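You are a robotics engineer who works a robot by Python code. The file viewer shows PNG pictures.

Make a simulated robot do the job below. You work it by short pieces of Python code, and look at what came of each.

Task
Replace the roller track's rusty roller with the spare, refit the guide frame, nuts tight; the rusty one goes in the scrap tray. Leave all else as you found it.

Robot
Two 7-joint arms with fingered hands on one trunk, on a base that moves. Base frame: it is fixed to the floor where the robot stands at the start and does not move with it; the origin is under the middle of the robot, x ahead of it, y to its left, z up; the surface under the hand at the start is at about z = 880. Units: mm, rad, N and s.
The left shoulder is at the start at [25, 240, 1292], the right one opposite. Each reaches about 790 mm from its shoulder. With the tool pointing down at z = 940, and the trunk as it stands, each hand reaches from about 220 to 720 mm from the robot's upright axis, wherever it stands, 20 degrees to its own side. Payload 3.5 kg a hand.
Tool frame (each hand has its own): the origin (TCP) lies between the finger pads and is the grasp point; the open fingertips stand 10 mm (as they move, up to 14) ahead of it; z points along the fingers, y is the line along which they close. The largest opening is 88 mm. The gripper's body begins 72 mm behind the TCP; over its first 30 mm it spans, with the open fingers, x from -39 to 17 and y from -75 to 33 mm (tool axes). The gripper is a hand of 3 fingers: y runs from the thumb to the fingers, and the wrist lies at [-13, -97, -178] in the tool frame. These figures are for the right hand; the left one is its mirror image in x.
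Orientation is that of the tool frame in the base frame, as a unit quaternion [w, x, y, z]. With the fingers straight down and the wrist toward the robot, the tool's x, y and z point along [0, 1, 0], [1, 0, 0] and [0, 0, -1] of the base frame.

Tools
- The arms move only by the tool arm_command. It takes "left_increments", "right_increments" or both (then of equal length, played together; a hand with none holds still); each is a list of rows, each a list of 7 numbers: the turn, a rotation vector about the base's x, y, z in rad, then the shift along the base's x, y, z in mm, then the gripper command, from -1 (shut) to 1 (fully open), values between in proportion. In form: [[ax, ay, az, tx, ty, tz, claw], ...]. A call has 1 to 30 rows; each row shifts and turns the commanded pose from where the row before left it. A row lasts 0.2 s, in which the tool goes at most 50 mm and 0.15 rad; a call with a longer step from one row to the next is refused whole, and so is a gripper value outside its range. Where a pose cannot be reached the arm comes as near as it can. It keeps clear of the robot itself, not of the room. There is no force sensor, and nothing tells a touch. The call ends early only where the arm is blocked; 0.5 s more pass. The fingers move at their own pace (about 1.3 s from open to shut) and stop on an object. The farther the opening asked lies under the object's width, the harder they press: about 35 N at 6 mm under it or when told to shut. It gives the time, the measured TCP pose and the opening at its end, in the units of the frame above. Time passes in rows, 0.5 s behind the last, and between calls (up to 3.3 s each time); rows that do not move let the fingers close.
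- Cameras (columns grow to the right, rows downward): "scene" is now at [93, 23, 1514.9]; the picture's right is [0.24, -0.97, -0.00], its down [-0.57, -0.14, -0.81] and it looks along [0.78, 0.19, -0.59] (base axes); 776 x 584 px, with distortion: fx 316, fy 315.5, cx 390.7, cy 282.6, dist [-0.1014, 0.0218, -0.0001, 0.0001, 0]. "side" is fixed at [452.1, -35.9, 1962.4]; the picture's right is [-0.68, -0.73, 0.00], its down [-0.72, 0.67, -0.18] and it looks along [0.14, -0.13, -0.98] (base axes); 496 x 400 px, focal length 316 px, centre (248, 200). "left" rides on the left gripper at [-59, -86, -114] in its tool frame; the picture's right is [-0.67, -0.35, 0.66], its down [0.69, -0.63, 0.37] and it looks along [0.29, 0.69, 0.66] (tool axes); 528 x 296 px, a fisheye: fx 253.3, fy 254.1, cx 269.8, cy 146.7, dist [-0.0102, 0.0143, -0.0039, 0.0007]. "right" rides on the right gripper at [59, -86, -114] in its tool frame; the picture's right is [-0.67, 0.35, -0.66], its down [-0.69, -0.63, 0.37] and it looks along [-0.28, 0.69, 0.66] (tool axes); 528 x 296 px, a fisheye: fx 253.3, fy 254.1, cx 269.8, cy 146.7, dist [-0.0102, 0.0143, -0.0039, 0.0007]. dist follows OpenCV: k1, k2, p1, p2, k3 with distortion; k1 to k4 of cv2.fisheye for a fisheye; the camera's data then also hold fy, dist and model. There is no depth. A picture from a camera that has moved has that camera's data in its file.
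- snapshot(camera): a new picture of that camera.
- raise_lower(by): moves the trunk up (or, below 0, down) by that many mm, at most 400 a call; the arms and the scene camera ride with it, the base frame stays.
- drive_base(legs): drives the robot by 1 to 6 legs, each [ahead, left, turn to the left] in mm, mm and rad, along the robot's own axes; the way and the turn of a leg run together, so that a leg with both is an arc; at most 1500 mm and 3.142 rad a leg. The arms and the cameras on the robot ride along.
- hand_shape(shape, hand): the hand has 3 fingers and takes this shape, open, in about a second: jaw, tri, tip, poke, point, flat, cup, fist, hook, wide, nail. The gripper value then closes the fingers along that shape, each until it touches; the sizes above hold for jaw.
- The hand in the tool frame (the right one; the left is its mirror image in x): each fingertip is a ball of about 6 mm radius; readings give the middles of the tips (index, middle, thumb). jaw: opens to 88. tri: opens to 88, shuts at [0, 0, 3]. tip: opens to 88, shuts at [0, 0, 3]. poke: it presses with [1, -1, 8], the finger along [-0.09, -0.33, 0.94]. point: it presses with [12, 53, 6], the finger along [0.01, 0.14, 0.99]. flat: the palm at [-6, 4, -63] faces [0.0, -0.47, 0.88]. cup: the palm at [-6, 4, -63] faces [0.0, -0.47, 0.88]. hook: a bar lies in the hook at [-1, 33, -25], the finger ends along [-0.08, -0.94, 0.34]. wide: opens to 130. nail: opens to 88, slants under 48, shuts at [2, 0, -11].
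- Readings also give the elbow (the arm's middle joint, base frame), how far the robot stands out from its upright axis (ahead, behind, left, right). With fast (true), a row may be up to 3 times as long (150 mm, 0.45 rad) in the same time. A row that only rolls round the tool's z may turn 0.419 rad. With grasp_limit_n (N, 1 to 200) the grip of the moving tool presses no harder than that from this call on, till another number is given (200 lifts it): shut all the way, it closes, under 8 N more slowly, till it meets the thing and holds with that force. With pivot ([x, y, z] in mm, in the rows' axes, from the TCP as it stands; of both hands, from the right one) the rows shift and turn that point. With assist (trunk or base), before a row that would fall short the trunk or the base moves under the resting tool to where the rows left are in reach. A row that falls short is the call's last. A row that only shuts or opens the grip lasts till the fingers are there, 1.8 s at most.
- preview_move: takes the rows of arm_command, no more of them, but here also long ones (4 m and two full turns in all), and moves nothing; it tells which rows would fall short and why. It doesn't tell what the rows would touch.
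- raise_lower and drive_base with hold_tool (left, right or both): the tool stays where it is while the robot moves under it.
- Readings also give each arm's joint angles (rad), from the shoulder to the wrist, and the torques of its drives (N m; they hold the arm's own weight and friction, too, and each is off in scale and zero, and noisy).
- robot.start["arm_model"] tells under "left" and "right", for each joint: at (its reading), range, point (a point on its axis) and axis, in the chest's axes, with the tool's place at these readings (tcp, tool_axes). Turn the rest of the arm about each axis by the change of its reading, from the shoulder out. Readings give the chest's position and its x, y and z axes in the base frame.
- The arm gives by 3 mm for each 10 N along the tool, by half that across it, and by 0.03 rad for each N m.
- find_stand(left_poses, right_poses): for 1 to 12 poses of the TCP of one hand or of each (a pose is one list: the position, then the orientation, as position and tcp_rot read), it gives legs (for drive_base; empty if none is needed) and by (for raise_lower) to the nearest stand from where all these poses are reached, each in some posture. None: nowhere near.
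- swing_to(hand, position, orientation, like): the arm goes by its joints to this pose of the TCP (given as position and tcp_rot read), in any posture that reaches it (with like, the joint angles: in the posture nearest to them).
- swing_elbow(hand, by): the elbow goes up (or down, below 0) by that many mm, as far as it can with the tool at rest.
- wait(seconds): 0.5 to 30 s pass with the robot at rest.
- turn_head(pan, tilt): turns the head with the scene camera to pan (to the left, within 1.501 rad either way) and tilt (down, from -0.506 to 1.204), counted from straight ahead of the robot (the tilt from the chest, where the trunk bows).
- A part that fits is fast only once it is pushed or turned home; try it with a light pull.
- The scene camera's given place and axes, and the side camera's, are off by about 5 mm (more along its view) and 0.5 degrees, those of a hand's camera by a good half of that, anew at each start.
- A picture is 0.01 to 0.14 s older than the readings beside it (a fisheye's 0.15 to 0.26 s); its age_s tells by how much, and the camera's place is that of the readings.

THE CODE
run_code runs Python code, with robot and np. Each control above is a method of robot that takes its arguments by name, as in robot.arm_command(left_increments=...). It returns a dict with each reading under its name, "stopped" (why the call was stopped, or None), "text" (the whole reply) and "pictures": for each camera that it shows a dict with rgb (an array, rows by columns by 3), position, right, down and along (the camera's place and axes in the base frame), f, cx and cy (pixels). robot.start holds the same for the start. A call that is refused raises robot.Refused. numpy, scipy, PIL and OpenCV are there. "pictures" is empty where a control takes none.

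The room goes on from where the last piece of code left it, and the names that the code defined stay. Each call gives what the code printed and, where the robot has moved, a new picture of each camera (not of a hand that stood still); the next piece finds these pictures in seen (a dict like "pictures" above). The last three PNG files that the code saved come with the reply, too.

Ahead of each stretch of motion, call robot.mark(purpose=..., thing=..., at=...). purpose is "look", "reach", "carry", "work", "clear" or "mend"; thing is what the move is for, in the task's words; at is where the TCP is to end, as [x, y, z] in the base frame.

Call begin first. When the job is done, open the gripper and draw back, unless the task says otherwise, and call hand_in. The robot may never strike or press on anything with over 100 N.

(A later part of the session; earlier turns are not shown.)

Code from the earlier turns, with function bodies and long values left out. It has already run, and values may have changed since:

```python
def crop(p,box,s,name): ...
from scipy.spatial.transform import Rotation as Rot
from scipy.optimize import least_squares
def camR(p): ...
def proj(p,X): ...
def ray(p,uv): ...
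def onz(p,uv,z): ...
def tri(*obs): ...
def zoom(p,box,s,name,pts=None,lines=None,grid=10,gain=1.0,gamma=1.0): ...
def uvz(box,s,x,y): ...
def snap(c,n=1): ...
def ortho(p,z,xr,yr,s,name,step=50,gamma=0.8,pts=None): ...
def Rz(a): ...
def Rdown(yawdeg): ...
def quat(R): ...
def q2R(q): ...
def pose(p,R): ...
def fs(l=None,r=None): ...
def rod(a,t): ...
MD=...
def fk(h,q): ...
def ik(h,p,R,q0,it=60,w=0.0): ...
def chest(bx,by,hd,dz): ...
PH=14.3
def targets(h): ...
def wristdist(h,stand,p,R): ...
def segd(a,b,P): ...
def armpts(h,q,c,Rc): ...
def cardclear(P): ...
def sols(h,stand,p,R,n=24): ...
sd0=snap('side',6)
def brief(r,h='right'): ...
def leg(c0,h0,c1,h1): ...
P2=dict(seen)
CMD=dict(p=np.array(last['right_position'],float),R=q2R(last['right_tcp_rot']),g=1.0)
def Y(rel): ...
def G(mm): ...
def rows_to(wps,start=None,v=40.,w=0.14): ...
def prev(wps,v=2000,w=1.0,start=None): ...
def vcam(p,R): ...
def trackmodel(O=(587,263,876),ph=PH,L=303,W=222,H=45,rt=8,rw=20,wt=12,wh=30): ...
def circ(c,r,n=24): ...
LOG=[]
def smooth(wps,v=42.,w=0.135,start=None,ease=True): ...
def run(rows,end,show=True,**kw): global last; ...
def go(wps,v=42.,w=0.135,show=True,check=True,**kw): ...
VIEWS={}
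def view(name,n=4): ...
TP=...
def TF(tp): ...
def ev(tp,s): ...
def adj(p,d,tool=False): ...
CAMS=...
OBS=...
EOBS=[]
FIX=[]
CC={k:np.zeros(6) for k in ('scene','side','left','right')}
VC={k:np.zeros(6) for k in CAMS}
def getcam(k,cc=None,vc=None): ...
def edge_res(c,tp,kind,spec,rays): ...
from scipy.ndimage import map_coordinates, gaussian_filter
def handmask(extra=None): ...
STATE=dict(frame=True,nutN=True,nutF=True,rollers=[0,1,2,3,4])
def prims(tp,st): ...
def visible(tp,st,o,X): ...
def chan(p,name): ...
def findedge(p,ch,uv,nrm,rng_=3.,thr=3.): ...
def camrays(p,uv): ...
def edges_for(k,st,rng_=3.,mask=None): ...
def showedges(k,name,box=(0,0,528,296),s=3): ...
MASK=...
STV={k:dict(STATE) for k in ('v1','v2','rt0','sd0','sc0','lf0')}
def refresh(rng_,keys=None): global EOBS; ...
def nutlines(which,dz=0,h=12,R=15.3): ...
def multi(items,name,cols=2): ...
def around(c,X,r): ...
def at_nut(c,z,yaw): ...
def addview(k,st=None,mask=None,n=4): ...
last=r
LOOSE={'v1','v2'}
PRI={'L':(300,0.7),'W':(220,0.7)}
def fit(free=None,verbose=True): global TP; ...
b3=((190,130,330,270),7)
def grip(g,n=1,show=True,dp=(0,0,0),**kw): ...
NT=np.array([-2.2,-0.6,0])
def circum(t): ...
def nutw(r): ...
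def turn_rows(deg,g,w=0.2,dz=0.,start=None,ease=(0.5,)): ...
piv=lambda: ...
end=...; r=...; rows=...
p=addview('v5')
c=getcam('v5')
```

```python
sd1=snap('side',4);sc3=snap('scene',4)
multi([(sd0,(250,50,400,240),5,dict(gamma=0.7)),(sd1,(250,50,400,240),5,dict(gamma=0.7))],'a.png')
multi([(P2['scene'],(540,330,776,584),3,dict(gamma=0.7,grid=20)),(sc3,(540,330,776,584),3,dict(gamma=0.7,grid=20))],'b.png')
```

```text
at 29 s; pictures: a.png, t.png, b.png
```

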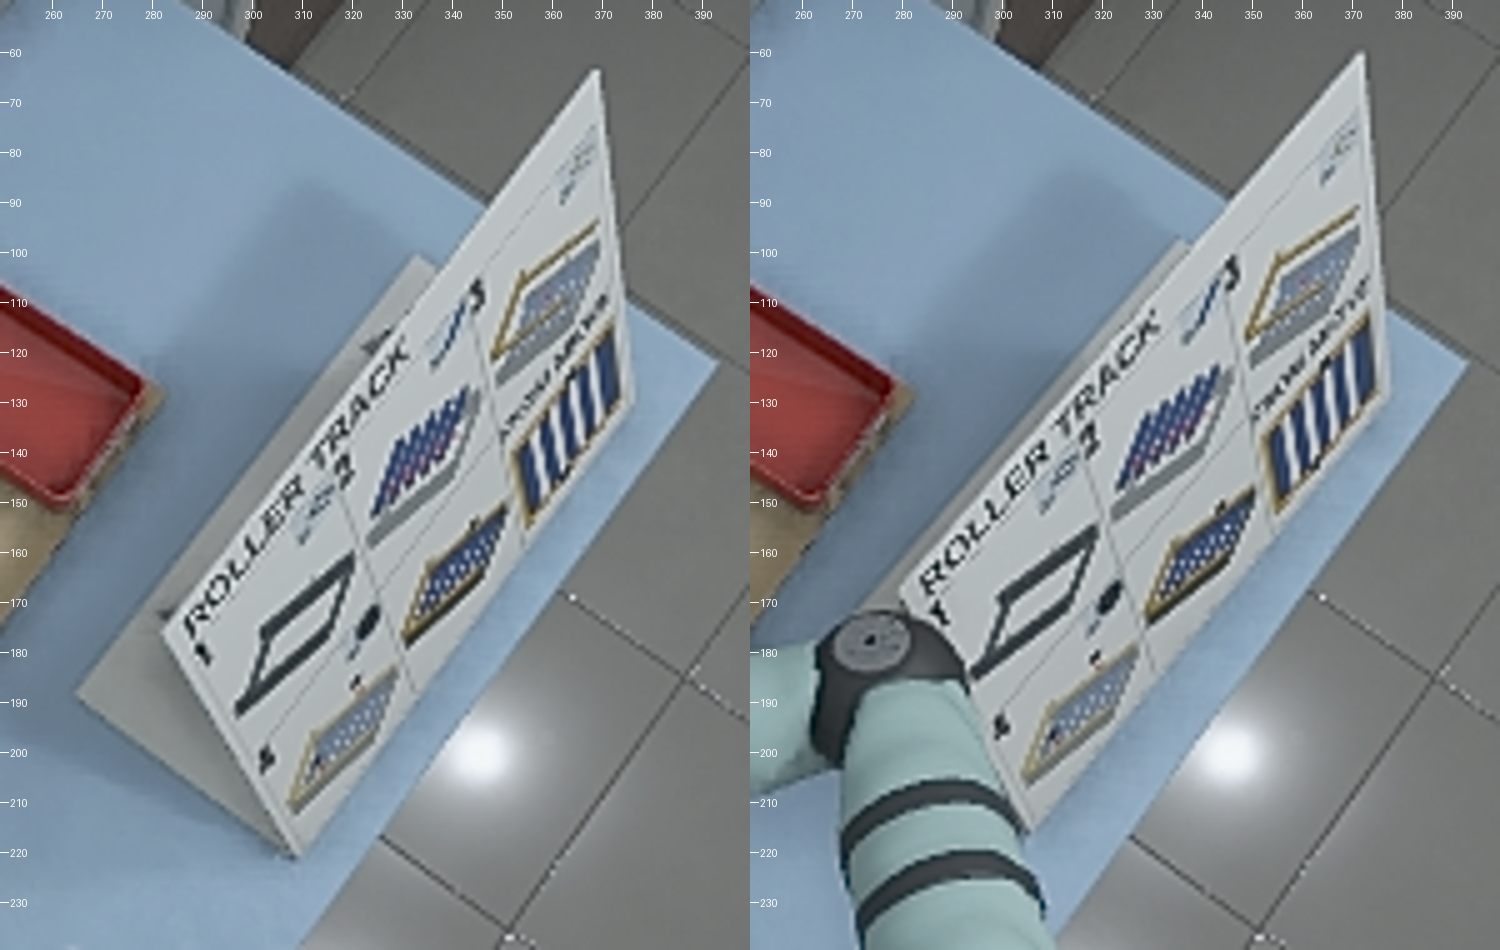

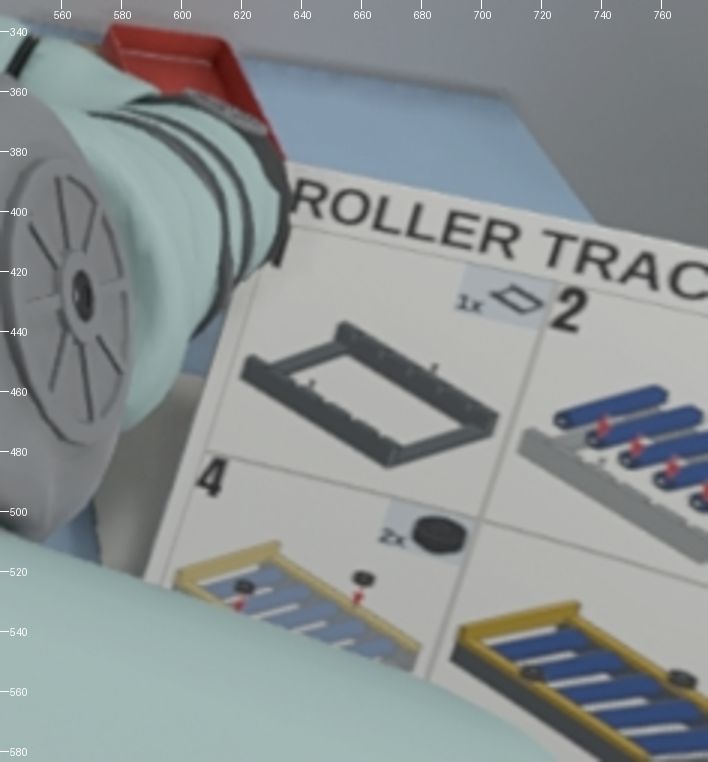

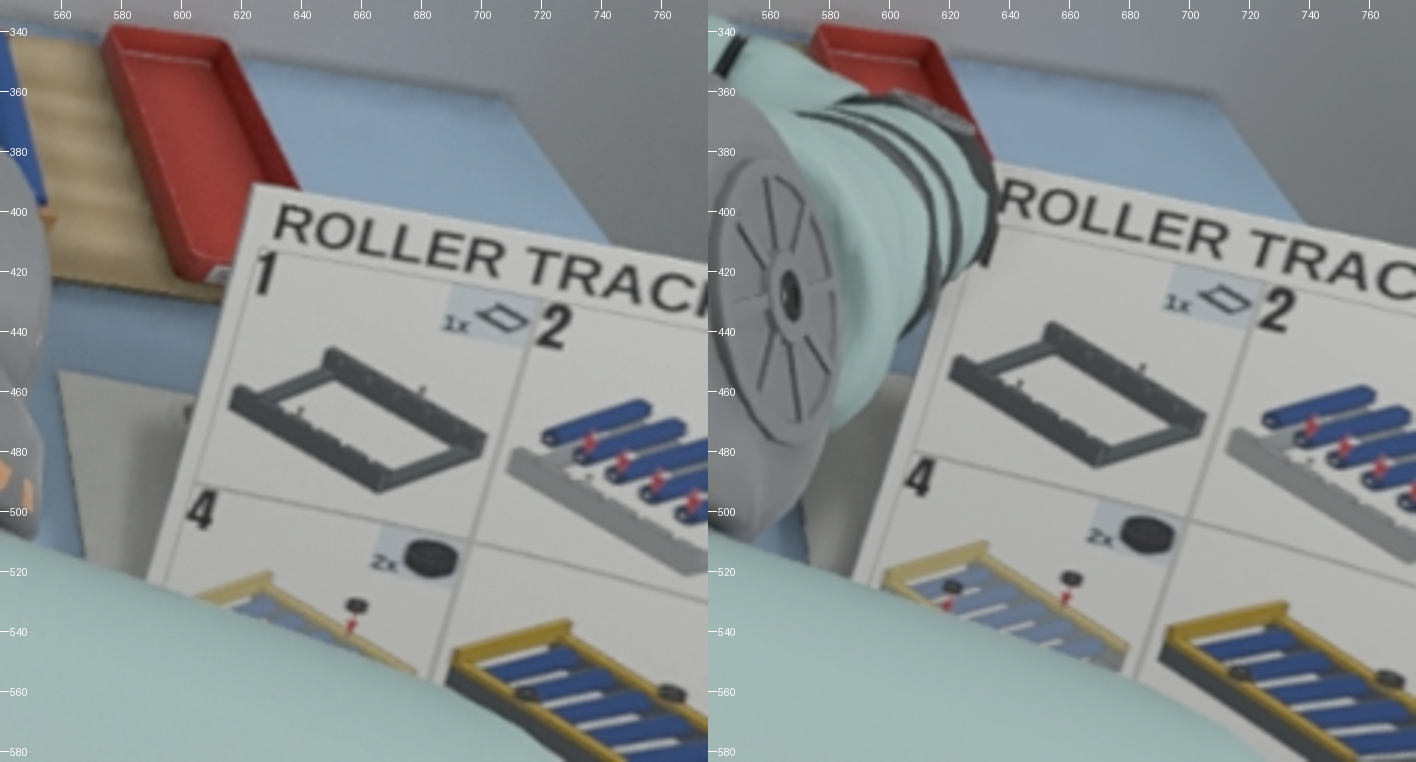

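```python
def chestnow(r=None):
    r=r or last;u,s,vt=np.linalg.svd(np.array(r['chest axes']).T);return np.array(r['chest position']),u@vt
def simrows(q,p,R,rows,Wt=np.ones(7),pivot=None,k0=0.,qrest=None,kl=0.,sub=2,ch=None):
    c,Rc=ch or chestnow();q=np.array(q,float);out=[];m=MD['right'];lo,hi=m['rng'].T
    x,Rx,_,_=fk('right',q);dp=Rc.T@(p-c)-x;dR=Rx.T@Rc.T@R
    for row in rows:
        for s in range(sub):
            R=Rot.from_rotvec(np.array(row[:3])/sub).as_matrix()@R;p=p+np.array(row[3:6])/sub
            for it in range(3):
                x,Rx,P,A=fk('right',q)
                e=np.r_[(Rc.T@(p-c)-dp-x)/200,Rot.from_matrix(Rc.T@R@dR.T@Rx.T).as_rotvec()]
                J=np.vstack([np.cross(A,x-P).T/200,A.T]);Jw=J/Wt
                Ji=(Jw.T@np.linalg.inv(Jw@Jw.T+1e-6*np.eye(6)))/Wt[:,None];dq=Ji@e
                if it==0 and (k0 or kl):
                    z=np.zeros(7)
                    if k0: z+=k0*(qrest-q)
                    if kl: z+=kl*(np.maximum(0,lo+0.4-q)-np.maximum(0,q-hi+0.4))
                    dq+=(np.eye(7)-Ji@J)@z
                q=q+dq
        out.append(q.copy())
    return np.array(out)
def elb(q,ch=None):
    c,Rc=ch or chestnow();return armpts('right',q,c,Rc)[0]
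r4,r5=LOG[-2],LOG[-1]
Q=simrows(r4['right_joint angles'],np.array(r4['right_position']),q2R(r4['right_tcp_rot']),rows)
print('actual',r5['right_joint angles'],r5['right_elbow'],elb(r5['right_joint angles'])[3])
print('minnorm',Q[-1],elb(Q[-1])[3])
for i,q in enumerate(Q): print(round(-65+np.degrees(sum(x[2] for x in rows[:i+1]))),q.round(2),elb(q)[3].round())
r1,r2=LOG[0],LOG[1]
rw,_=smooth([((623,149,978),Y(-65),0)],start=dict(p=np.array([640,170,1000.]),R=Y(-15),g=0))
Q=simrows(r1['right_joint angles'],np.array(r1['right_position']),q2R(r1['right_tcp_rot']),rw);print(Q[-1],r2['right_joint angles'])
rw,_=smooth([((440,340,1030),Y(68),0),((620,240,1010),Y(25),0),((640,170,1000),Y(-15),0)],start=dict(p=np.array([148.3,326.9,1071.6]),R=Y(77.5),g=0))
Q=simrows([0.4,-0.112,-0.353,2.232,0.848,-2.674,1.429],np.array([148.3,326.9,1071.6]),Y(77.5),rw);print(Q[-1],r1['right_joint angles'])
```

```text
actual [-0.731, 0.773, 0.63, 1.932, 1.62, -1.14, -0.166] [528.7, -213.3, 1144.6] [ 530.265 -214.909 1143.049]
minnorm [-0.73   0.784  0.631  1.919  1.625 -1.142 -0.168] [ 532.585 -213.569 1144.974]
-61 [ 0.25  0.06  0.92  1.95  0.17 -2.57  2.2 ] [ 352.   42. 1002.]
-55 [ 0.19  0.07  0.87  1.99  0.22 -2.53  2.13] [356.  24. 998.]
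-44 [ 0.08  0.09  0.8   2.05  0.31 -2.47  2.01] [365.  -7. 993.]
-33 [-0.02  0.13  0.74  2.1   0.41 -2.39  1.89] [378. -39. 993.]
-22 [-0.13  0.19  0.68  2.15  0.5  -2.28  1.77] [393. -71. 997.]
-12 [-0.23  0.25  0.65  2.18  0.59 -2.16  1.65] [ 411. -104. 1007.]
-1 [-0.34  0.32  0.62  2.2   0.67 -2.    1.51] [ 430. -135. 1021.]
10 [-0.43  0.39  0.61  2.21  0.74 -1.83  1.35] [ 447. -162. 1038.]
21 [-0.51  0.46  0.61  2.2   0.82 -1.66  1.17] [ 462. -183. 1057.]
31 [-0.58  0.52  0.62  2.17  0.91 -1.49  0.96] [ 475. -200. 1076.]
42 [-0.64  0.58  0.63  2.13  1.02 -1.35  0.73] [ 489. -212. 1094.]
53 [-0.69  0.64  0.63  2.08  1.17 -1.23  0.49] [ 502. -218. 1112.]
64 [-0.72  0.7   0.63  2.02  1.34 -1.15  0.22] [ 515. -220. 1129.]
75 [-0.73  0.76  0.63  1.95  1.53 -1.13 -0.04] [ 527. -217. 1141.]
80 [-0.73  0.78  0.63  1.92  1.62 -1.14 -0.17] [ 533. -214. 1145.]
[ 0.345  0.068  0.977  1.974  0.148 -2.677  2.225] [0.346, 0.07, 0.979, 1.974, 0.152, -2.681, 2.225]
[ 0.044  0.221  0.824  2.171  0.556 -2.38   1.537] [-0.007, 0.267, 0.777, 2.175, 0.642, -2.421, 1.646]
at 29 s; pictures: none, as the robot has not moved
```

```python
def selfmotion(q,sign,n=200,step=0.02):
    q=np.array(q,float);x0,R0_,_,_=fk('right',q);out=[q.copy()];prevv=None;lo,hi=MD['right']['rng'].T
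    for i in range(n):
        x,Rx,P,A=fk('right',q);J=np.vstack([np.cross(A,x-P).T/200,A.T]);v=np.linalg.svd(J)[2][-1]
        if prevv is None:
            dz=elb(q+1e-3*v)[3][2]-elb(q)[3][2];v=v*np.sign(dz)*sign
        else: v=v*np.sign(v@prevv)
        prevv=v;q=q+step*v
        x,Rx,P,A=fk('right',q);e=np.r_[(x0-x)/200,Rot.from_matrix(R0_@Rx.T).as_rotvec()];q=q+np.linalg.pinv(J)@e
        if (q<lo).any() or (q>hi).any():break
        out.append(q.copy())
    return np.array(out)
def report(Q,label=''):
    Ps=[elb(q) for q in Q];lo,hi=MD['right']['rng'].T
    m=np.minimum(Q-lo,hi-Q).min(0)
    print(label,'card',int(min(cardclear(P) for P in Ps)),'elbow zmin',int(min(P[3][2] for P in Ps)),'elbow0',Ps[0][3].round(),'elbow1',Ps[-1][3].round(),'limit margin j%d %.2f'%(m.argmin()+1,m.min()))
q5=np.array(last['right_joint angles']);p5=np.array(last['right_position']);R5=q2R(last['right_tcp_rot'])
SM=selfmotion(q5,-1)
back=[[0,0,-np.radians(145)/12,0,0,0,0]]*12
for i in range(0,len(SM),12):
    Q=np.vstack([SM[i],simrows(SM[i],p5,R5,back)]);report(Q,i)
```

```text
0 card 42 elbow zmin 993 elbow0 [ 530. -215. 1143.] elbow1 [ 351.   46. 1003.] limit margin j6 0.22
12 card 56 elbow zmin 991 elbow0 [ 510. -205. 1110.] elbow1 [ 340.   58. 1006.] limit margin j4 0.29
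24 card 76 elbow zmin 989 elbow0 [ 489. -189. 1079.] elbow1 [ 328.   72. 1010.] limit margin j4 0.28
36 card 100 elbow zmin 988 elbow0 [ 468. -167. 1053.] elbow1 [ 316.   87. 1017.] limit margin j4 0.28
48 card 130 elbow zmin 987 elbow0 [ 449. -140. 1031.] elbow1 [ 304.  104. 1025.] limit margin j4 0.27
60 card 163 elbow zmin 987 elbow0 [ 431. -110. 1015.] elbow1 [ 292.  121. 1036.] limit margin j2 0.24
72 card 199 elbow zmin 988 elbow0 [ 415.  -76. 1004.] elbow1 [ 283.  139. 1049.] limit margin j2 0.20
84 card 236 elbow zmin 991 elbow0 [402. -41. 999.] elbow1 [ 274.  157. 1064.] limit margin j2 0.17
96 card 273 elbow zmin 997 elbow0 [391.  -5. 999.] elbow1 [ 268.  173. 1080.] limit margin j2 0.15
108 card 299 elbow zmin 1003 elbow0 [ 383.   30. 1004.] elbow1 [ 264.  189. 1097.] limit margin j2 0.15
at 29 s; pictures: none, as the robot has not moved
```

```python
robot.mark(purpose='mend',thing='elbow off the instruction card',at=last['right_position'])
r=grip(G(46),1,show=False)
r=robot.swing_elbow(hand='right',by=-128);last=r;brief(r)
sd2=snap('side',4)
multi([(sd0,(250,50,400,240),5,dict(gamma=0.7)),(sd2,(250,50,400,240),5,dict(gamma=0.7))],'a.png')
```

```text
t 31.3 stopped None pos [621.1, 147.5, 948.4] gap 46.0
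 yaw(rel) 79.83 z axis [-0.006  0.008 -1.   ] elbow [430.6, -113.5, 1016.6]
 q [-0.244, 0.304, 1.045, 1.953, 1.6, -1.986, -0.136] tau [-0.33, 8.54, 2.66, 3.98, 0.24, 0.35, 0.01]
 tips [[5.0, 29.7, 3.2], [-8.8, 28.5, 3.1], [-0.4, -30.4, 1.6]] base [76.6, -73.1, 1.604] chest [77.9, -92.8, 1290.3]
at 31 s; pictures: scene, right, side, t.png, a.png
```

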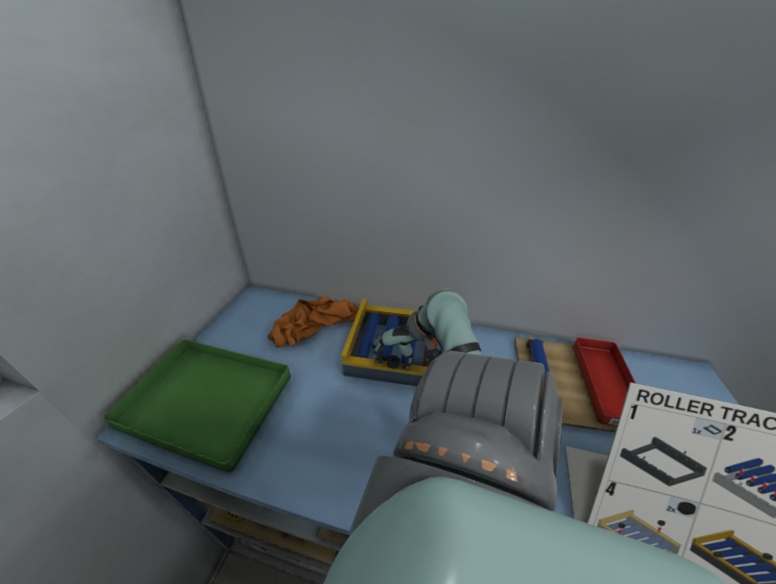

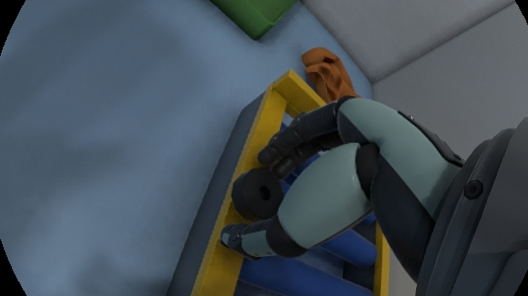

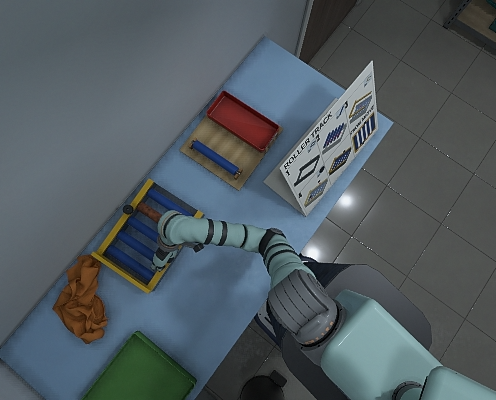

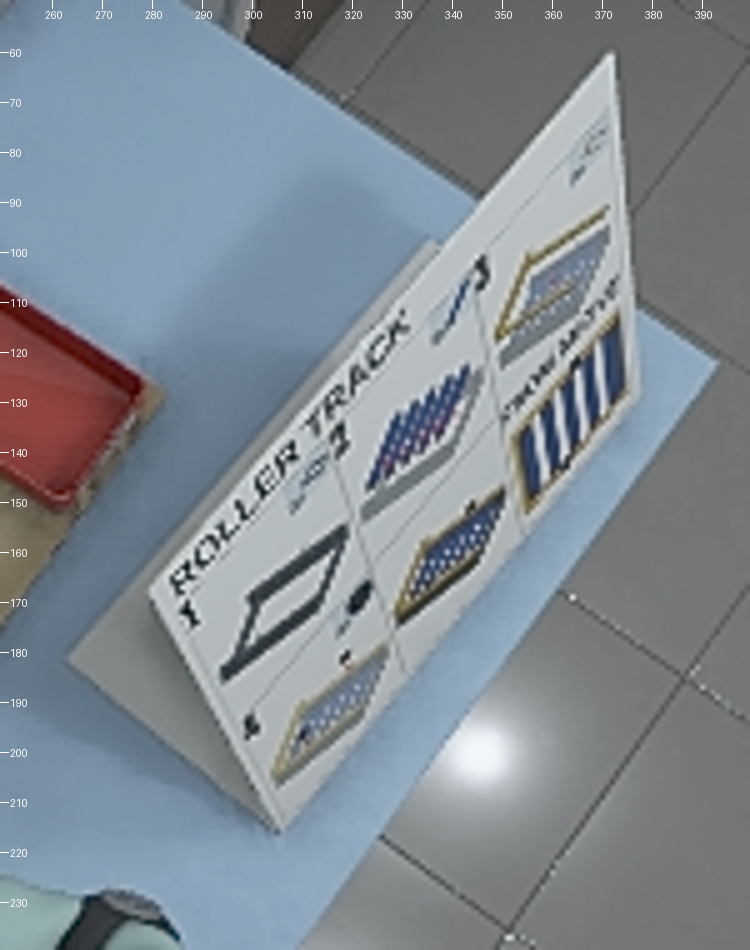

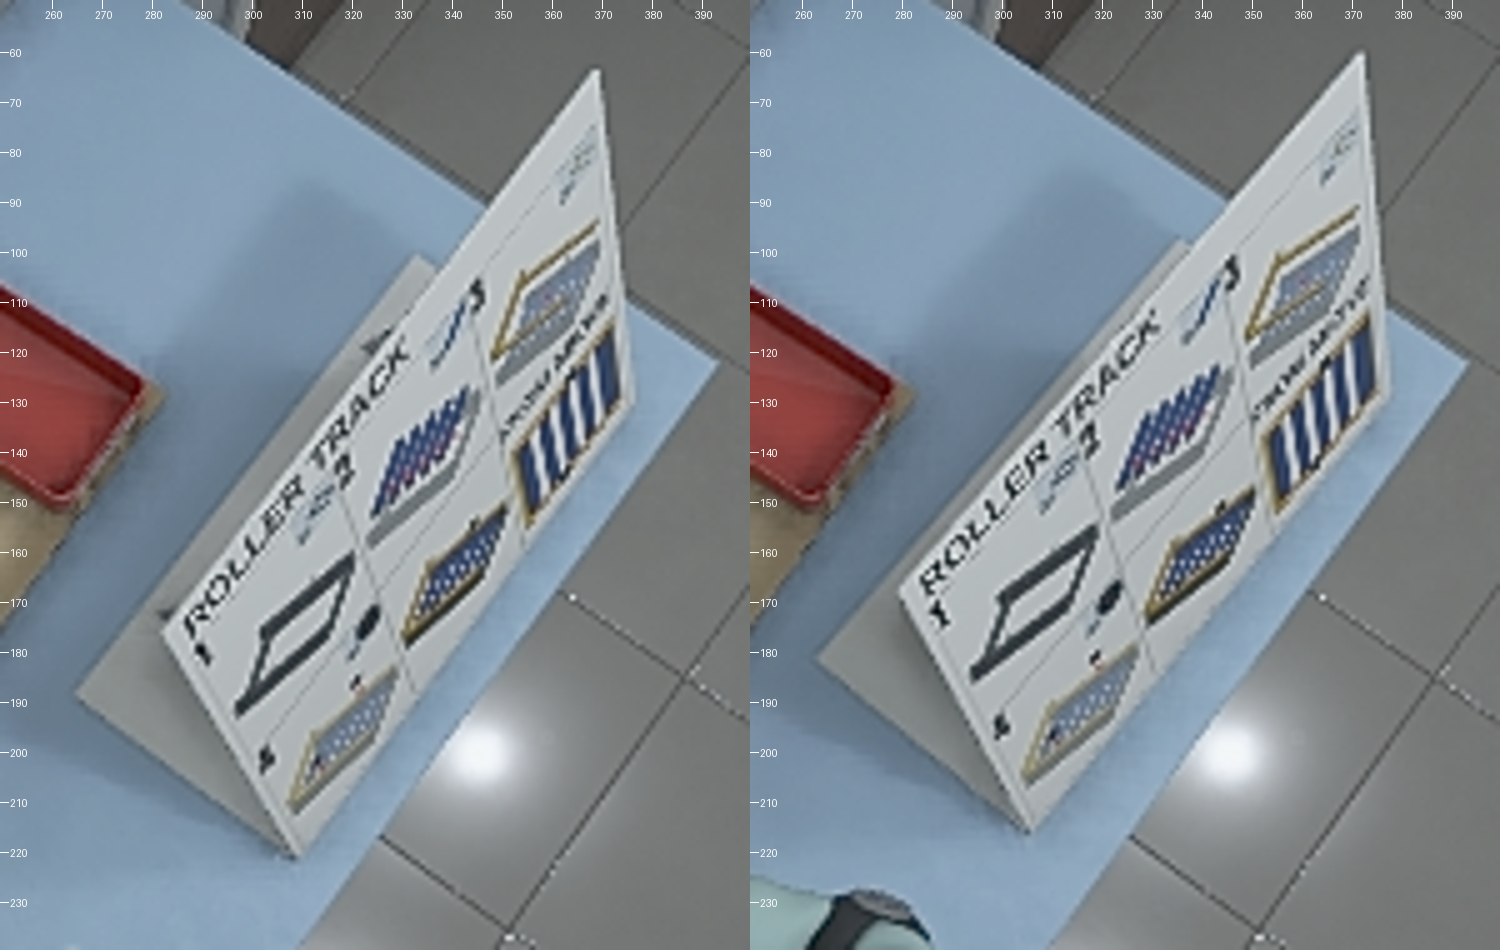

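```python
cTL=np.array([566,-268,1142.]);cBL=np.array([420,-286,881.]);ce=np.array([0.12,-0.993,0])
cardpts=np.array([cBL+(cTL-cBL)*a+ce*b for a in np.linspace(0,1,20) for b in np.linspace(0,420,22)])
_edges_for=edges_for
def edges_for(k,st,rng_=3.,mask=None):
    return [e for e in _edges_for(k,st,rng_,mask) if not (e[1]=='line' and e[2][0].startswith('(wt,') and k in('v1','v2','v3','v4'))]
STV['v5']=dict(STATE);MASK['v5']=handmask([(220,160),(285,160),(285,240),(220,240)])
STV['v4']=dict(STATE);MASK['v4']=MASK['v5']
OBS.append(('v4','(nNu,nNv,nz)',uvz(*b3,509,457)))
PRI['wt']=(12,0.5);TP['wt']=12.
for rg in (4,2):
    refresh(rg);fit(verbose=rg==2)
print({k:VC[k] for k in ('v1','v2','v3','v4','v5')})
showedges('v5','a.png')
```

```text
cost 494.7 2492
{'ox': (583.72, 0.5), 'oy': (263.93, 0.4), 'oz': (884.44, 0.8), 'ph': (14.08, 0.2), 'L': (300.31, 0.5), 'W': (220.06, 0.4), 'H': (41.82, 0.3), 'rt': (9.1, 0.1), 'rw': (19.91, 0.1), 'wt': (11.5, 0.2), 'wh': (31.26, 0.2), 'nNu': (121.66, 0.7), 'nNv': (9.94, 0.2), 'nFu': (177.81, 0.9), 'nFv': (210.05, 1.4), 'nz': (68.4, 0.8), 'nR': (16.0, 30.0), 'r0': (37.9, 0.1), 'rp': (56.44, 0.1), 'rz': (28.62, 0.4), 'rr': (15.79, 0.0)}
{'scene': array([-0.755,  0.746,  2.033, -0.013,  0.096, -0.011]), 'side': array([-2.59 , -0.758, -8.472,  0.341, -0.418, -0.423]), 'left': array([-3.499,  0.339,  2.247, -0.067,  0.105,  0.117]), 'right': array([ 0.671,  1.983,  3.262,  0.005, -0.179,  0.003])}
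nutN [622.965 148.345 952.836] nutF [830.718 142.582 952.836]
{'v1': array([ 2.296, -1.296, -0.687,  0.232,  0.437, -0.075]), 'v2': array([ 0.698, -0.546,  0.079,  0.056,  0.253,  0.02 ]), 'v3': array([ 0.061, -0.002,  0.05 ,  0.104, -0.112,  0.046]), 'v4': array([-0.18 ,  0.035,  0.123, -0.083, -0.005,  0.047]), 'v5': array([-0.144, -0.349, -0.364, -0.064,  0.147, -0.093])}
at 31 s; pictures: a.png
```

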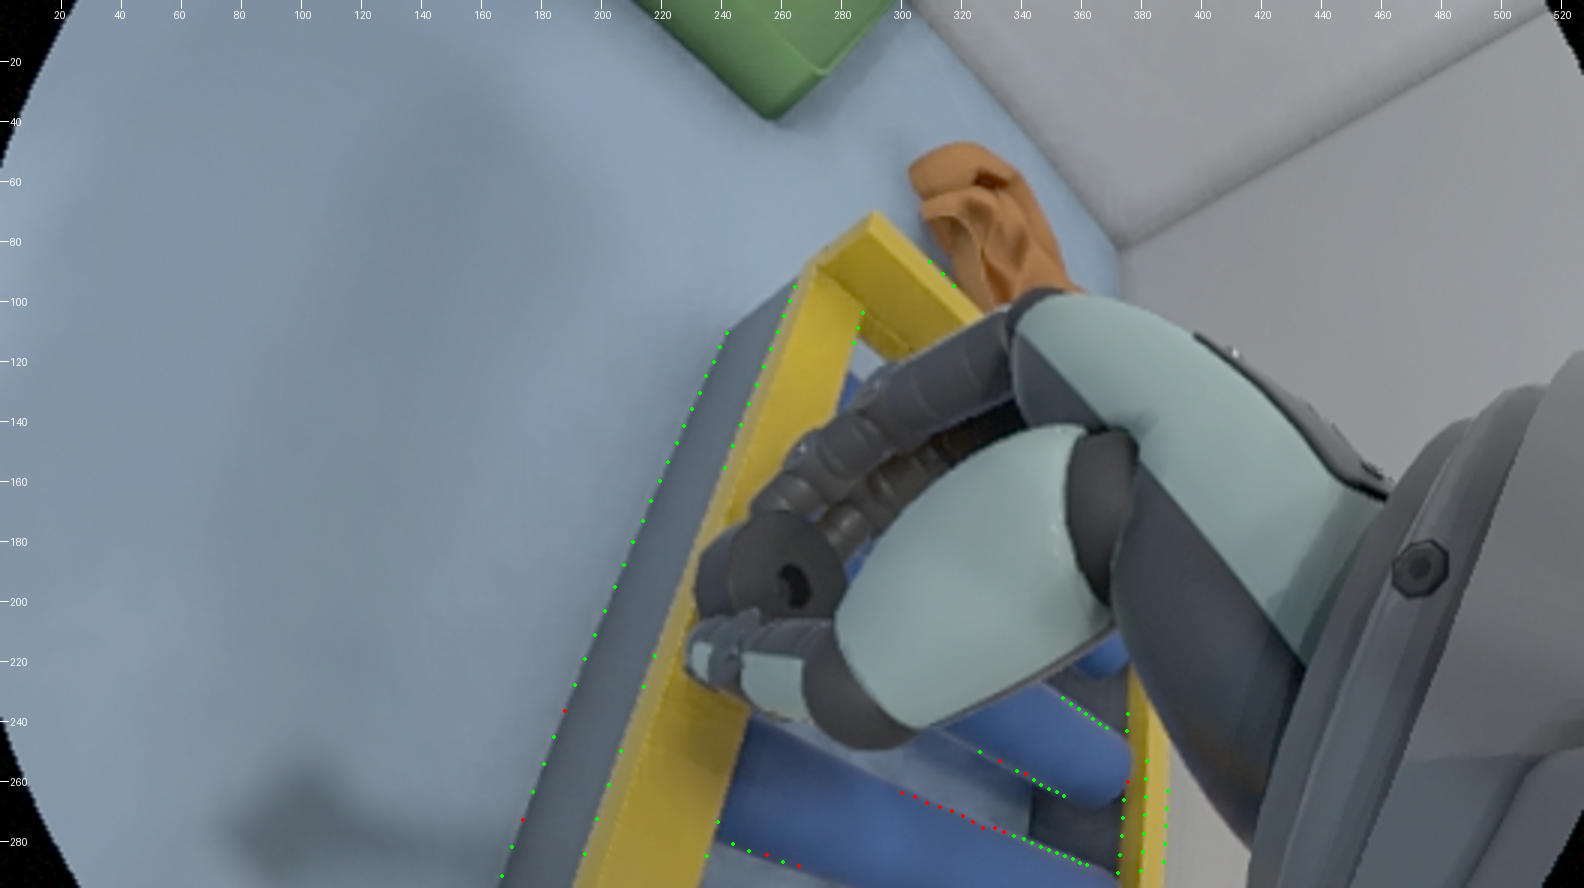

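```python
def check(rows,label='chk',mincard=95,minz=955):
    Q=simrows(last['right_joint angles'],np.array(last['right_position']),q2R(last['right_tcp_rot']),rows)
    report(Q,label);Ps=[elb(q) for q in Q]
    assert min(cardclear(P) for P in Ps)>mincard and min(P[3][2] for P in Ps)>minz,'elbow'
    return Q
def rest(g,n=1): return [[0,0,0,0,0,0,g]]*n
robot.mark(purpose='work',thing='near nut',at=[624,148,950])
rows,end=turn_rows(-145,G(46),w=0.33,dz=1.0)
check(rows)
r=run(rows+rest(G(46)),end,pivot=piv())
p=view('v6');c=adj(p,CC['right'])
def nutz(c,uv,cxy):
    d=ray(c,uv);o=c['position'];t=((np.array(cxy)-o[:2])@d[:2])/(d[:2]@d[:2]);return o+d*t
multi([(getcam('v3'),(225,160,295,230),10,dict(gamma=0.5,lines=nutlines('nN',R=15))),(c,(225,160,295,230),10,dict(gamma=0.5,lines=nutlines('nN',R=15)))],'a.png')
```

```text
chk card 181 elbow zmin 987 elbow0 [ 416. -110. 1011.] elbow1 [ 293.  121. 1036.] limit margin j2 0.25
t 33.6 stopped None pos [624.3, 147.5, 949.7] gap 46.0
 yaw(rel) -64.89 z axis [ 0.005 -0.002 -1.   ] elbow [338.3, 63.2, 1006.7]
 q [0.33, 0.021, 1.004, 1.923, 0.01, -2.48, 2.129] tau [5.72, 5.73, -0.85, 3.52, -0.28, 0.01, -0.05]
 tips [[5.0, 29.7, 3.2], [-8.8, 28.5, 3.1], [-0.4, -30.4, 1.6]] base [76.6, -73.1, 1.604] chest [78.5, -92.9, 1290.7]
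 cmd [622.061 149.55  949.   ] err [ 2.239 -2.05   0.7  ] [-0.139 -0.293  0.108]
at 34 s; pictures: scene, right, side, t.png, a.png
```

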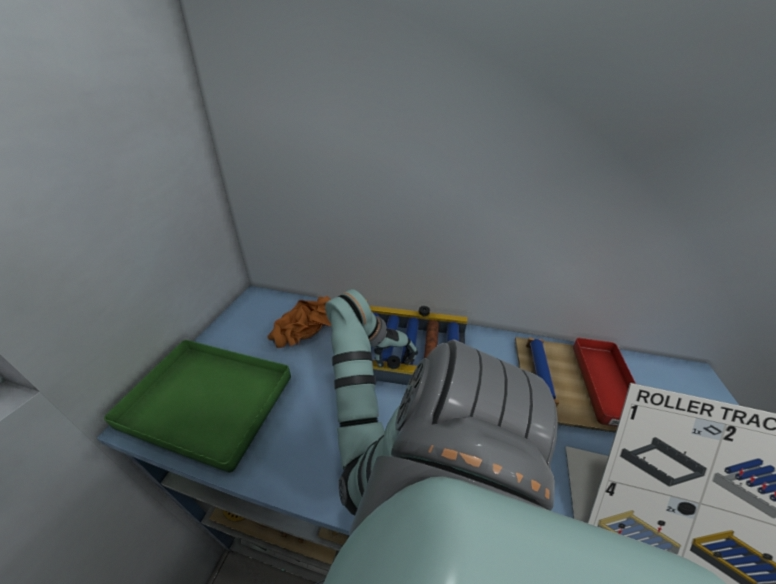

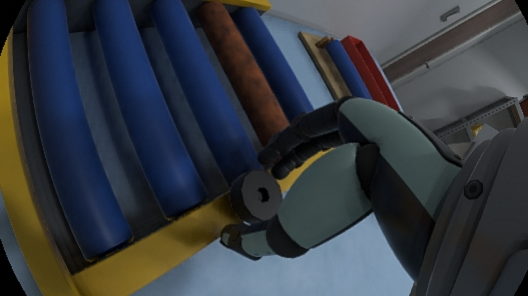

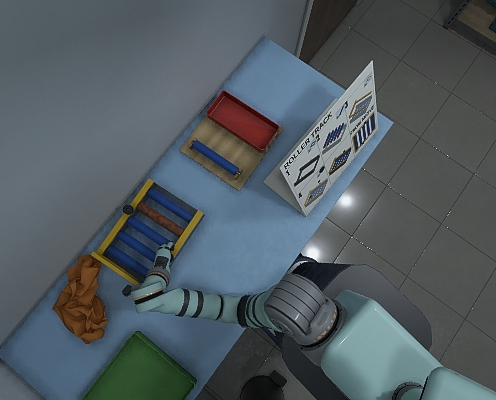

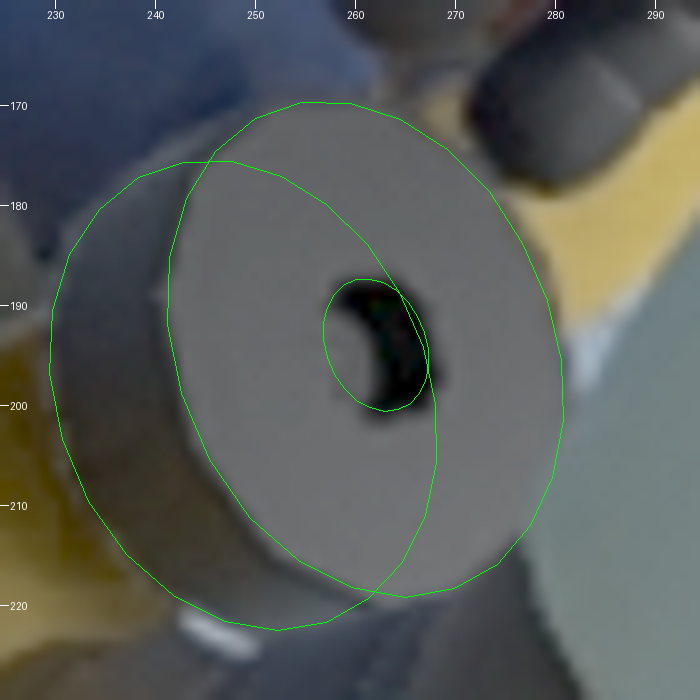

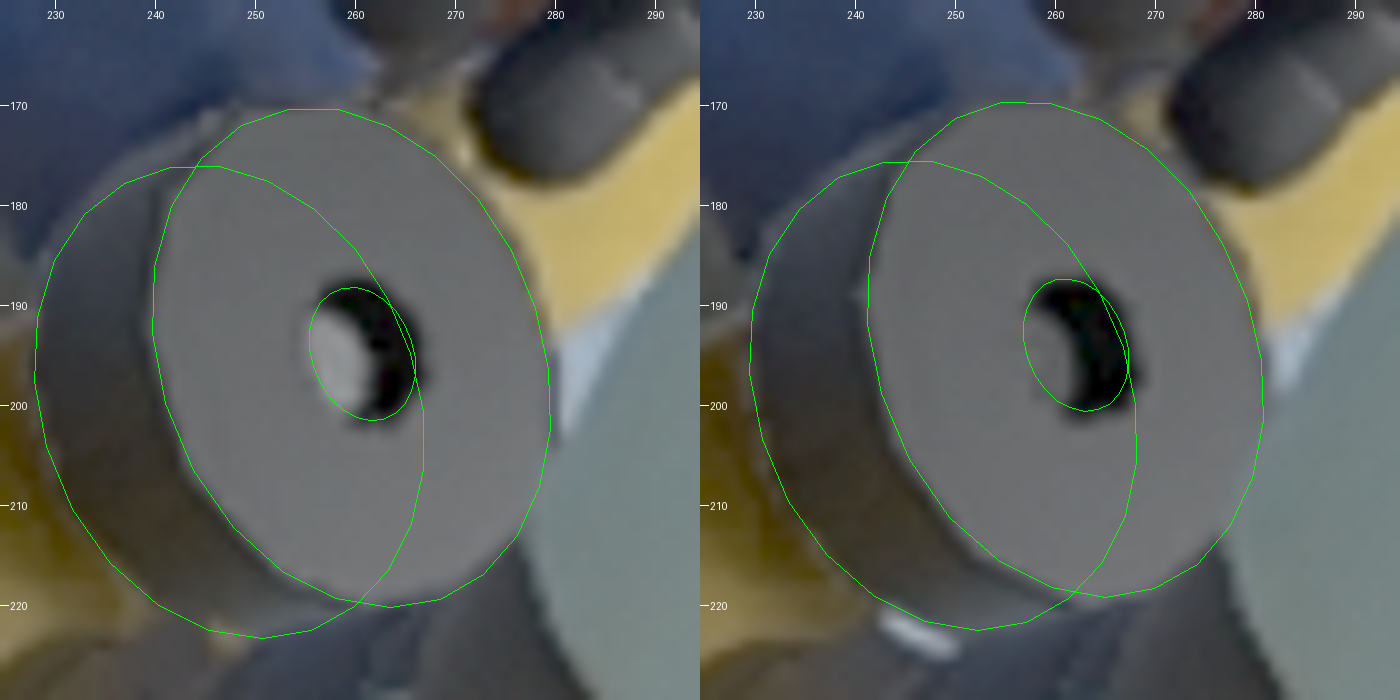

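```python
def simrows(q,p,R,rows,sub=2,ch=None,con=None):
    c,Rc=ch or chestnow();q=np.array(q,float);out=[];m=MD['right'];lo,hi=m['rng'].T
    x,Rx,_,_=fk('right',q);dp=Rc.T@(p-c)-x;dR=Rx.T@Rc.T@R
    con=con if con is not None else CON
    for row in rows:
        for s in range(sub):
            R=Rot.from_rotvec(np.array(row[:3])/sub).as_matrix()@R;p=p+np.array(row[3:6])/sub
            for it in range(3):
                x,Rx,P,A=fk('right',q)
                e=np.r_[(Rc.T@(p-c)-dp-x)/200,Rot.from_matrix(Rc.T@R@dR.T@Rx.T).as_rotvec()]
                J=np.vstack([np.cross(A,x-P).T/200,A.T]);dq=J.T@np.linalg.solve(J@J.T+1e-6*np.eye(6),e)
                v=np.linalg.svd(J)[2][-1]
                if con:
                    g0=con(q+dq)
                    if g0<0:
                        gv=(con(q+dq+1e-3*v)-g0)/1e-3
                        dq=dq+v*np.clip(-g0/gv,-0.15,0.15)
                for j in range(7):
                    ex=max(0,lo[j]+0.02-(q[j]+dq[j]))-max(0,q[j]+dq[j]-hi[j]+0.02)
                    if ex and abs(v[j])>0.1: dq=dq+v*np.clip(ex/v[j],-0.15,0.15)
                q=q+dq
        out.append(q.copy())
    return np.array(out)
CON=False
qs=[-0.244,0.304,1.045,1.953,1.6,-1.986,-0.136];ps=np.array([621.1,147.5,948.4]);Rs=Y(79.83)
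Q=simrows(qs,ps,Rs,rows)
for q in Q: print(q.round(2),fk('right',q)[2][3].round())
print('actual',last['right_joint angles'])
rw,_=smooth([((440,340,1030),Y(68),0),((620,240,1010),Y(25),0),((640,170,1000),Y(-15),0)],start=dict(p=np.array([148.3,326.9,1071.6]),R=Y(77.5),g=0))
q00=[0.4,-0.112,-0.353,2.232,0.848,-2.674,1.429]
for c_ in (-0.1,-0.05,0.0,0.02,0.05):
    f=lambda q:q[1]-c_
    print(c_,simrows(qs,ps,Rs,rows,con=f)[-1],simrows(q00,np.array([148.3,326.9,1071.6]),Y(77.5),rw,con=f)[-1])
print(LOG[0]['right_joint angles'])
```

```text
[-0.23  0.25  1.06  2.01  1.47 -1.94 -0.04] [ -21. -338. -280.]
[-0.18  0.13  1.07  2.12  1.2  -1.88  0.16] [  -6. -306. -292.]
[-0.11  0.03  1.07  2.2   0.9  -1.85  0.37] [  18. -277. -299.]
[-0.01 -0.05  1.06  2.24  0.59 -1.85  0.59] [  49. -251. -301.]
[ 0.1  -0.11  1.06  2.24  0.29 -1.86  0.81] [  83. -232. -298.]
[ 0.23 -0.15  1.08  2.19  0.01 -1.89  1.06] [ 119. -220. -290.]
[ 0.36 -0.15  1.14  2.11 -0.22 -1.95  1.31] [ 157. -215. -278.]
[ 0.5  -0.13  1.23  2.   -0.4  -2.02  1.58] [ 194. -218. -260.]
[ 0.58 -0.1   1.28  1.94 -0.48 -2.06  1.72] [ 213. -222. -250.]
actual [0.33, 0.021, 1.004, 1.923, 0.01, -2.48, 2.129]
-0.1 [ 0.489 -0.074  1.183  1.94  -0.338 -2.196  1.84 ] [ 0.044  0.221  0.824  2.171  0.556 -2.38   1.537]
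-0.05 [ 0.415 -0.04   1.096  1.938 -0.197 -2.322  1.963] [ 0.018  0.248  0.799  2.17   0.604 -2.404  1.595]
0.0 [ 0.344  0.001  1.011  1.936 -0.033 -2.46   2.109] [-0.013  0.28   0.77   2.168  0.659 -2.43   1.662]
0.02 [ 0.314  0.021  0.975  1.935  0.047 -2.524  2.181] [-0.026  0.295  0.758  2.168  0.683 -2.441  1.691]
0.05 [ 0.274  0.051  0.926  1.933  0.172 -2.622  2.295] [-0.043  0.315  0.742  2.167  0.715 -2.454  1.73 ]
[-0.007, 0.267, 0.777, 2.175, 0.642, -2.421, 1.646]
at 34 s; pictures: none, as the robot has not moved
```

```python
CON=lambda q:q[1]-0.0
c_now,Rc_now=chestnow();b_now=np.array(last['robot x, y, heading'])
def ch_for(dx,dy,dh,dz=0):
    Rr=Rz(np.radians(dh));b=np.r_[b_now[:2],0];return b+[dx,dy,dz]+Rr@(c_now-b),Rr@Rc_now
def simpath(q,s,wps,ch,v=45,w=0.25):
    rows,end=rows_to(wps,start=s,v=v,w=w);Q=simrows(q,s['p'],s['R'],rows,sub=1,ch=ch);return Q,end
def summ(Q,ch):
    Ps=[elb(q,ch) for q in Q];lo,hi=MD['right']['rng'].T;m=np.minimum(Q-lo,hi-Q).min(0)
    return 'card %d z %d j%d %.2f'%(min(cardclear(P) for P in Ps),min(P[3][2] for P in Ps),m.argmin()+1,m.min())
def job(ch,yN=(-65,80),yF=(-60,70),tray=((815,-340,905),-90)):
    s=dict(p=np.array(last['right_position']),R=q2R(last['right_tcp_rot']),g=0)
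    q,e=ik('right',ch[1].T@(s['p']-ch[0]),ch[1].T@s['R'],last['right_joint angles'])
    N=(623,147,950);Fp=(830,142,950);up=lambda p,d=40:(p[0],p[1],p[2]+d);mid=lambda a,b:Y((a+b)/2)
    cyc=lambda P,a,b:[(P,mid(a,b),0),(P,Y(b),0),(P,mid(a,b),0),(P,Y(a),0)]
    segs=[('nN',[(N,Y(yN[0]),0)]+cyc(N,*yN)*2+cyc(N,*yN)[:2]),('park',[(up(N),None,0),((700,-90,980),Y(0),0),((700,-90,897),None,0),((700,-90,980),None,0)]),
     ('nF',[(up(Fp),Y(yF[0]),0),(Fp,None,0)]+cyc(Fp,*yF)*2+cyc(Fp,*yF)[:2]),('park2',[(up(Fp),None,0),((780,-70,980),Y(0),0),((780,-70,897),None,0),((780,-70,980),None,0)]),
     ('frame',[((693,285,990),Y(90),0),((693,285,943),None,0),((693,285,975),None,0),((431,216,975),None,0),((431,216,900),None,0),((431,216,960),None,0)]),
     ('rusty',[((640,200,990),Y(10),0),((740,90,980),Y(-90),0),((740,90,915),None,0),((740,90,975),None,0)]),
     ('tray',[(up(tray[0],70),Y(tray[1]),0),(tray[0],None,0),(up(tray[0],70),None,0)]),
     ('spare',[((785,-190,970),Y(-90),0),((785,-190,910),None,0),((785,-190,970),None,0),((740,90,970),None,0),((740,90,915),None,0),((740,90,975),None,0)]),
     ('frame2',[((640,200,990),Y(10),0),((431,216,960),Y(90),0),((431,216,900),None,0),((431,216,975),None,0),((693,285,975),None,0),((693,285,943),None,0)])]
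    out=[]
    for nme,w_ in segs:
        Q,s=simpath(q,s,w_,ch);q=Q[-1];out.append(nme+': '+summ(Q,ch))
    return out
for cand in ((0,0,0),(-12,70,0),(-5,30,12),(-12,65,10),(-40,60,0)):
    print(cand);print('   ',' | '.join(job(ch_for(*cand))))
```

```text
(0, 0, 0)
    nN: card 58 z 991 j6 0.04 | park: card 68 z 1131 j1 0.02 | nF: card 66 z 1109 j1 0.18 | park2: card 203 z 1341 j2 0.46 | frame: card 222 z 1254 j4 0.12 | rusty: card 300 z 1328 j1 -0.56 | tray: card 153 z 1287 j1 -0.06 | spare: card 196 z 1328 j1 -0.56 | frame2: card 246 z 1237 j1 -0.34
(-12, 70, 0)
    nN: card 109 z 989 j1 0.02 | park: card 105 z 1122 j1 0.02 | nF: card 122 z 1099 j1 0.02 | park2: card 87 z 1153 j1 0.01 | frame: card 99 z 1134 j1 0.03 | rusty: card 115 z 1025 j6 0.02 | tray: card 68 z 1033 j6 0.08 | spare: card 74 z 1029 j6 0.03 | frame2: card 116 z 1020 j4 0.04
(-5, 30, 12)
    nN: card 115 z 990 j1 0.02 | park: card 106 z 1137 j1 0.02 | nF: card 128 z 1097 j1 0.02 | park2: card 96 z 1136 j1 0.02 | frame: card 103 z 1111 j4 0.03 | rusty: card 125 z 1023 j6 0.04 | tray: card 75 z 1035 j6 0.08 | spare: card 79 z 1030 j6 0.03 | frame2: card 120 z 1021 j4 0.03
(-12, 65, 10)
    nN: card 137 z 989 j1 0.02 | park: card 117 z 1131 j1 0.02 | nF: card 143 z 1100 j1 0.02 | park2: card 111 z 1138 j1 0.02 | frame: card 120 z 1112 j4 0.00 | rusty: card 148 z 1024 j6 0.04 | tray: card 100 z 1036 j4 -1.98 | spare: card 241 z 1265 j4 -2.12 | frame2: card 434 z 1212 j4 -2.15
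(-40, 60, 0)
    nN: card 120 z 993 j1 0.02 | park: card 102 z 1132 j1 0.02 | nF: card 121 z 1126 j1 0.14 | park2: card 203 z 1304 j2 0.58 | frame: card 222 z 1313 j4 0.08 | rusty: card 369 z 1258 j5 -1.99 | tray: card 107 z 1163 j4 -0.25 | spare: card 147 z 1069 j4 -1.14 | frame2: card 388 z 1040 j4 -2.04
at 34 s; pictures: none, as the robot has not moved
```

```python
qn=np.array(last['right_joint angles']);sn=dict(p=np.array(last['right_position']),R=q2R(last['right_tcp_rot']),g=0)
SM=selfmotion(qn,+1,n=300)
ch0=chestnow()
for i in range(0,len(SM),25):
    print('elbow',elb(SM[i])[3].round(),SM[i].round(2))
    for a,b in ((-65,80),(-85,50),(-90,25)):
        N=sn['p'];w_=[(N,Y(a),0)]+[(N,Y((a+b)/2),0),(N,Y(b),0),(N,Y((a+b)/2),0),(N,Y(a),0)]*3
        Q,_=simpath(SM[i],sn,w_,ch0,w=0.15);print('    ',a,b,summ(Q,ch0),'end elbow',elb(Q[-1])[3].round(),'max step %.2f'%np.abs(np.diff(Q,axis=0)).max())
```

```text
elbow [ 339.   64. 1009.] [ 0.33  0.02  1.    1.92  0.01 -2.48  2.13]
     -65 80 card 57 z 992 j6 0.03 end elbow [ 371.   32. 1003.] max step 0.26
     -85 50 card 67 z 992 j6 0.11 end elbow [ 351.   98. 1024.] max step 0.20
     -90 25 card 106 z 991 j6 0.20 end elbow [ 346.  118. 1035.] max step 0.15
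elbow [ 315.   95. 1021.] [ 0.46 -0.05  1.16  1.93 -0.28 -2.24  1.88]
     -65 80 card 59 z 990 j6 0.13 end elbow [ 363.   39. 1003.] max step 0.22
     -85 50 card 78 z 990 j6 0.21 end elbow [ 345.  105. 1028.] max step 0.19
     -90 25 card 125 z 990 j6 0.28 end elbow [ 341.  125. 1039.] max step 0.14
elbow [ 292.  132. 1043.] [ 0.62 -0.1   1.35  1.93 -0.54 -1.99  1.65]
     -65 80 card 60 z 990 j6 0.15 end elbow [ 362.   41. 1004.] max step 0.29
     -85 50 card 79 z 990 j6 0.21 end elbow [ 345.  106. 1028.] max step 0.20
     -90 25 card 124 z 991 j6 0.28 end elbow [ 341.  125. 1039.] max step 0.18
elbow [ 274.  170. 1076.] [ 0.82 -0.12  1.57  1.93 -0.78 -1.73  1.46]
     -65 80 card 321 z 1114 j3 0.02 end elbow [ 325.  274. 1289.] max step 0.49
     -85 50 card 323 z 1123 j3 0.02 end elbow [ 340.  273. 1278.] max step 0.52
     -90 25 card 343 z 1126 j3 0.02 end elbow [ 346.  272. 1277.] max step 0.50
elbow [ 267.  208. 1119.] [ 1.03 -0.1   1.81  1.93 -1.   -1.45  1.31]
     -65 80 card 321 z 1138 j3 0.02 end elbow [ 325.  274. 1289.] max step 0.49
     -85 50 card 323 z 1141 j3 0.02 end elbow [ 340.  273. 1278.] max step 0.52
     -90 25 card 343 z 1144 j3 0.02 end elbow [ 346.  272. 1277.] max step 0.50
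elbow [ 271.  240. 1171.] [ 1.23 -0.02  2.05  1.93 -1.23 -1.17  1.19]
     -65 80 card 321 z 1138 j3 0.02 end elbow [ 325.  274. 1289.] max step 0.49
     -85 50 card 323 z 1141 j3 0.02 end elbow [ 340.  273. 1278.] max step 0.52
     -90 25 card 343 z 1144 j3 0.02 end elbow [ 346.  272. 1277.] max step 0.50
elbow [ 289.  264. 1228.] [ 1.42  0.11  2.28  1.92 -1.48 -0.88  1.12]
     -65 80 card 321 z 1138 j3 0.02 end elbow [ 325.  274. 1289.] max step 0.49
     -85 50 card 323 z 1141 j3 0.02 end elbow [ 340.  273. 1278.] max step 0.52
     -90 25 card 343 z 1144 j3 0.02 end elbow [ 346.  272. 1277.] max step 0.50
elbow [ 319.  274. 1282.] [ 1.56  0.27  2.46  1.91 -1.78 -0.62  1.14]
     -65 80 card 321 z 1157 j3 0.02 end elbow [ 325.  274. 1289.] max step 0.49
     -85 50 card 323 z 1157 j3 0.02 end elbow [ 340.  273. 1278.] max step 0.52
     -90 25 card 343 z 1164 j3 0.02 end elbow [ 346.  272. 1277.] max step 0.50
at 34 s; pictures: none, as the robot has not moved
```

```python
def yawof(R): return (np.degrees(np.arctan2(R[1,1],R[0,1]))-PH+180)%360-180
def chain(*parts):
    """parts: functions start->(rows,end)"""
    s=dict(CMD);rows=[]
    for f in parts:
        r_,s=f(s);rows+=r_
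    return rows,s
def P_turn(to,g,w=0.2,dz=0.,ease=(0.5,)): return lambda s:turn_rows(to-yawof(s['R']),g,w,dz,start=s,ease=ease)
def P_grip(g): return lambda s:([[0,0,0,0,0,0,g]],dict(s,g=g))
def P_dz(dz,n=1): return lambda s:([[0,0,0,0,0,dz/n,s['g']]]*n,dict(s,p=s['p']+[0,0,dz]))
def nutfit(p,z0=None,R=14.8,cxy=None,show=None):
    """top face's outline -> nut top centre in the tool frame / world"""
    c=adj(p,CC['right']);im=gaussian_filter(p['rgb'].astype(float).mean(2),0.7)
    u0,v0=proj(c,p['tcp']+p['R']@np.array([-2.2,-0.6,-4]))[0].round().astype(int)
    w=im[v0-14:v0+15,u0-14:u0+15];th=w.min()+0.4*(np.median(w)-w.min());m=w<th
    from scipy.ndimage import label
    L,_=label(m);m=L==L[np.unravel_index(w.argmin(),w.shape)];ys,xs=np.nonzero(m)
    return np.array([xs.max()+u0-14-4.8,(ys.min()+ys.max())/2+v0-14])
robot.mark(purpose='work',thing='near nut',at=[623,147,953])
rows,end=chain(P_turn(-88,G(46),0.3),P_grip(-1),P_turn(25,-1,0.22,dz=0.5),P_dz(3),P_grip(-1),P_grip(-1))
check(rows,mincard=100);print(len(rows))
r=run(rows,end,pivot=piv());print(nutw(r))
p=view('v7');c=adj(p,CC['right'])
zoom(c,(200,140,320,260),7,'a.png',gamma=0.5,lines=nutlines('nN',R=15))
```

```text
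chk card 119 elbow zmin 991 elbow0 [ 338.   79. 1014.] elbow1 [ 442. -173. 1043.] limit margin j4 0.30
17
t 38.8 stopped None pos [621.1, 149.9, 950.7] gap 19.2
 yaw(rel) 25.03 z axis [ 0.001  0.002 -1.   ] elbow [448.5, -180.5, 1049.3]
 q [-0.494, 0.412, 0.646, 2.204, 0.845, -1.641, 1.028] tau [-2.81, 7.38, 6.26, 4.21, -1.07, -0.44, -0.08]
 tips [[6.1, 13.6, 3.8], [-10.0, 17.5, 2.6], [7.2, -15.5, 2.2]] base [76.6, -73.0, 1.604] chest [78.3, -92.4, 1290.4]
 cmd [619.049 150.703 952.5  ] err [ 2.051 -0.803 -1.8  ] [ 0.104 -0.049  0.029]
(array([623.839, 144.308, 947.826]), array([-6.063, -1.431]), np.float64(19.33556576562889))
at 39 s; pictures: scene, right, side, a.png
```

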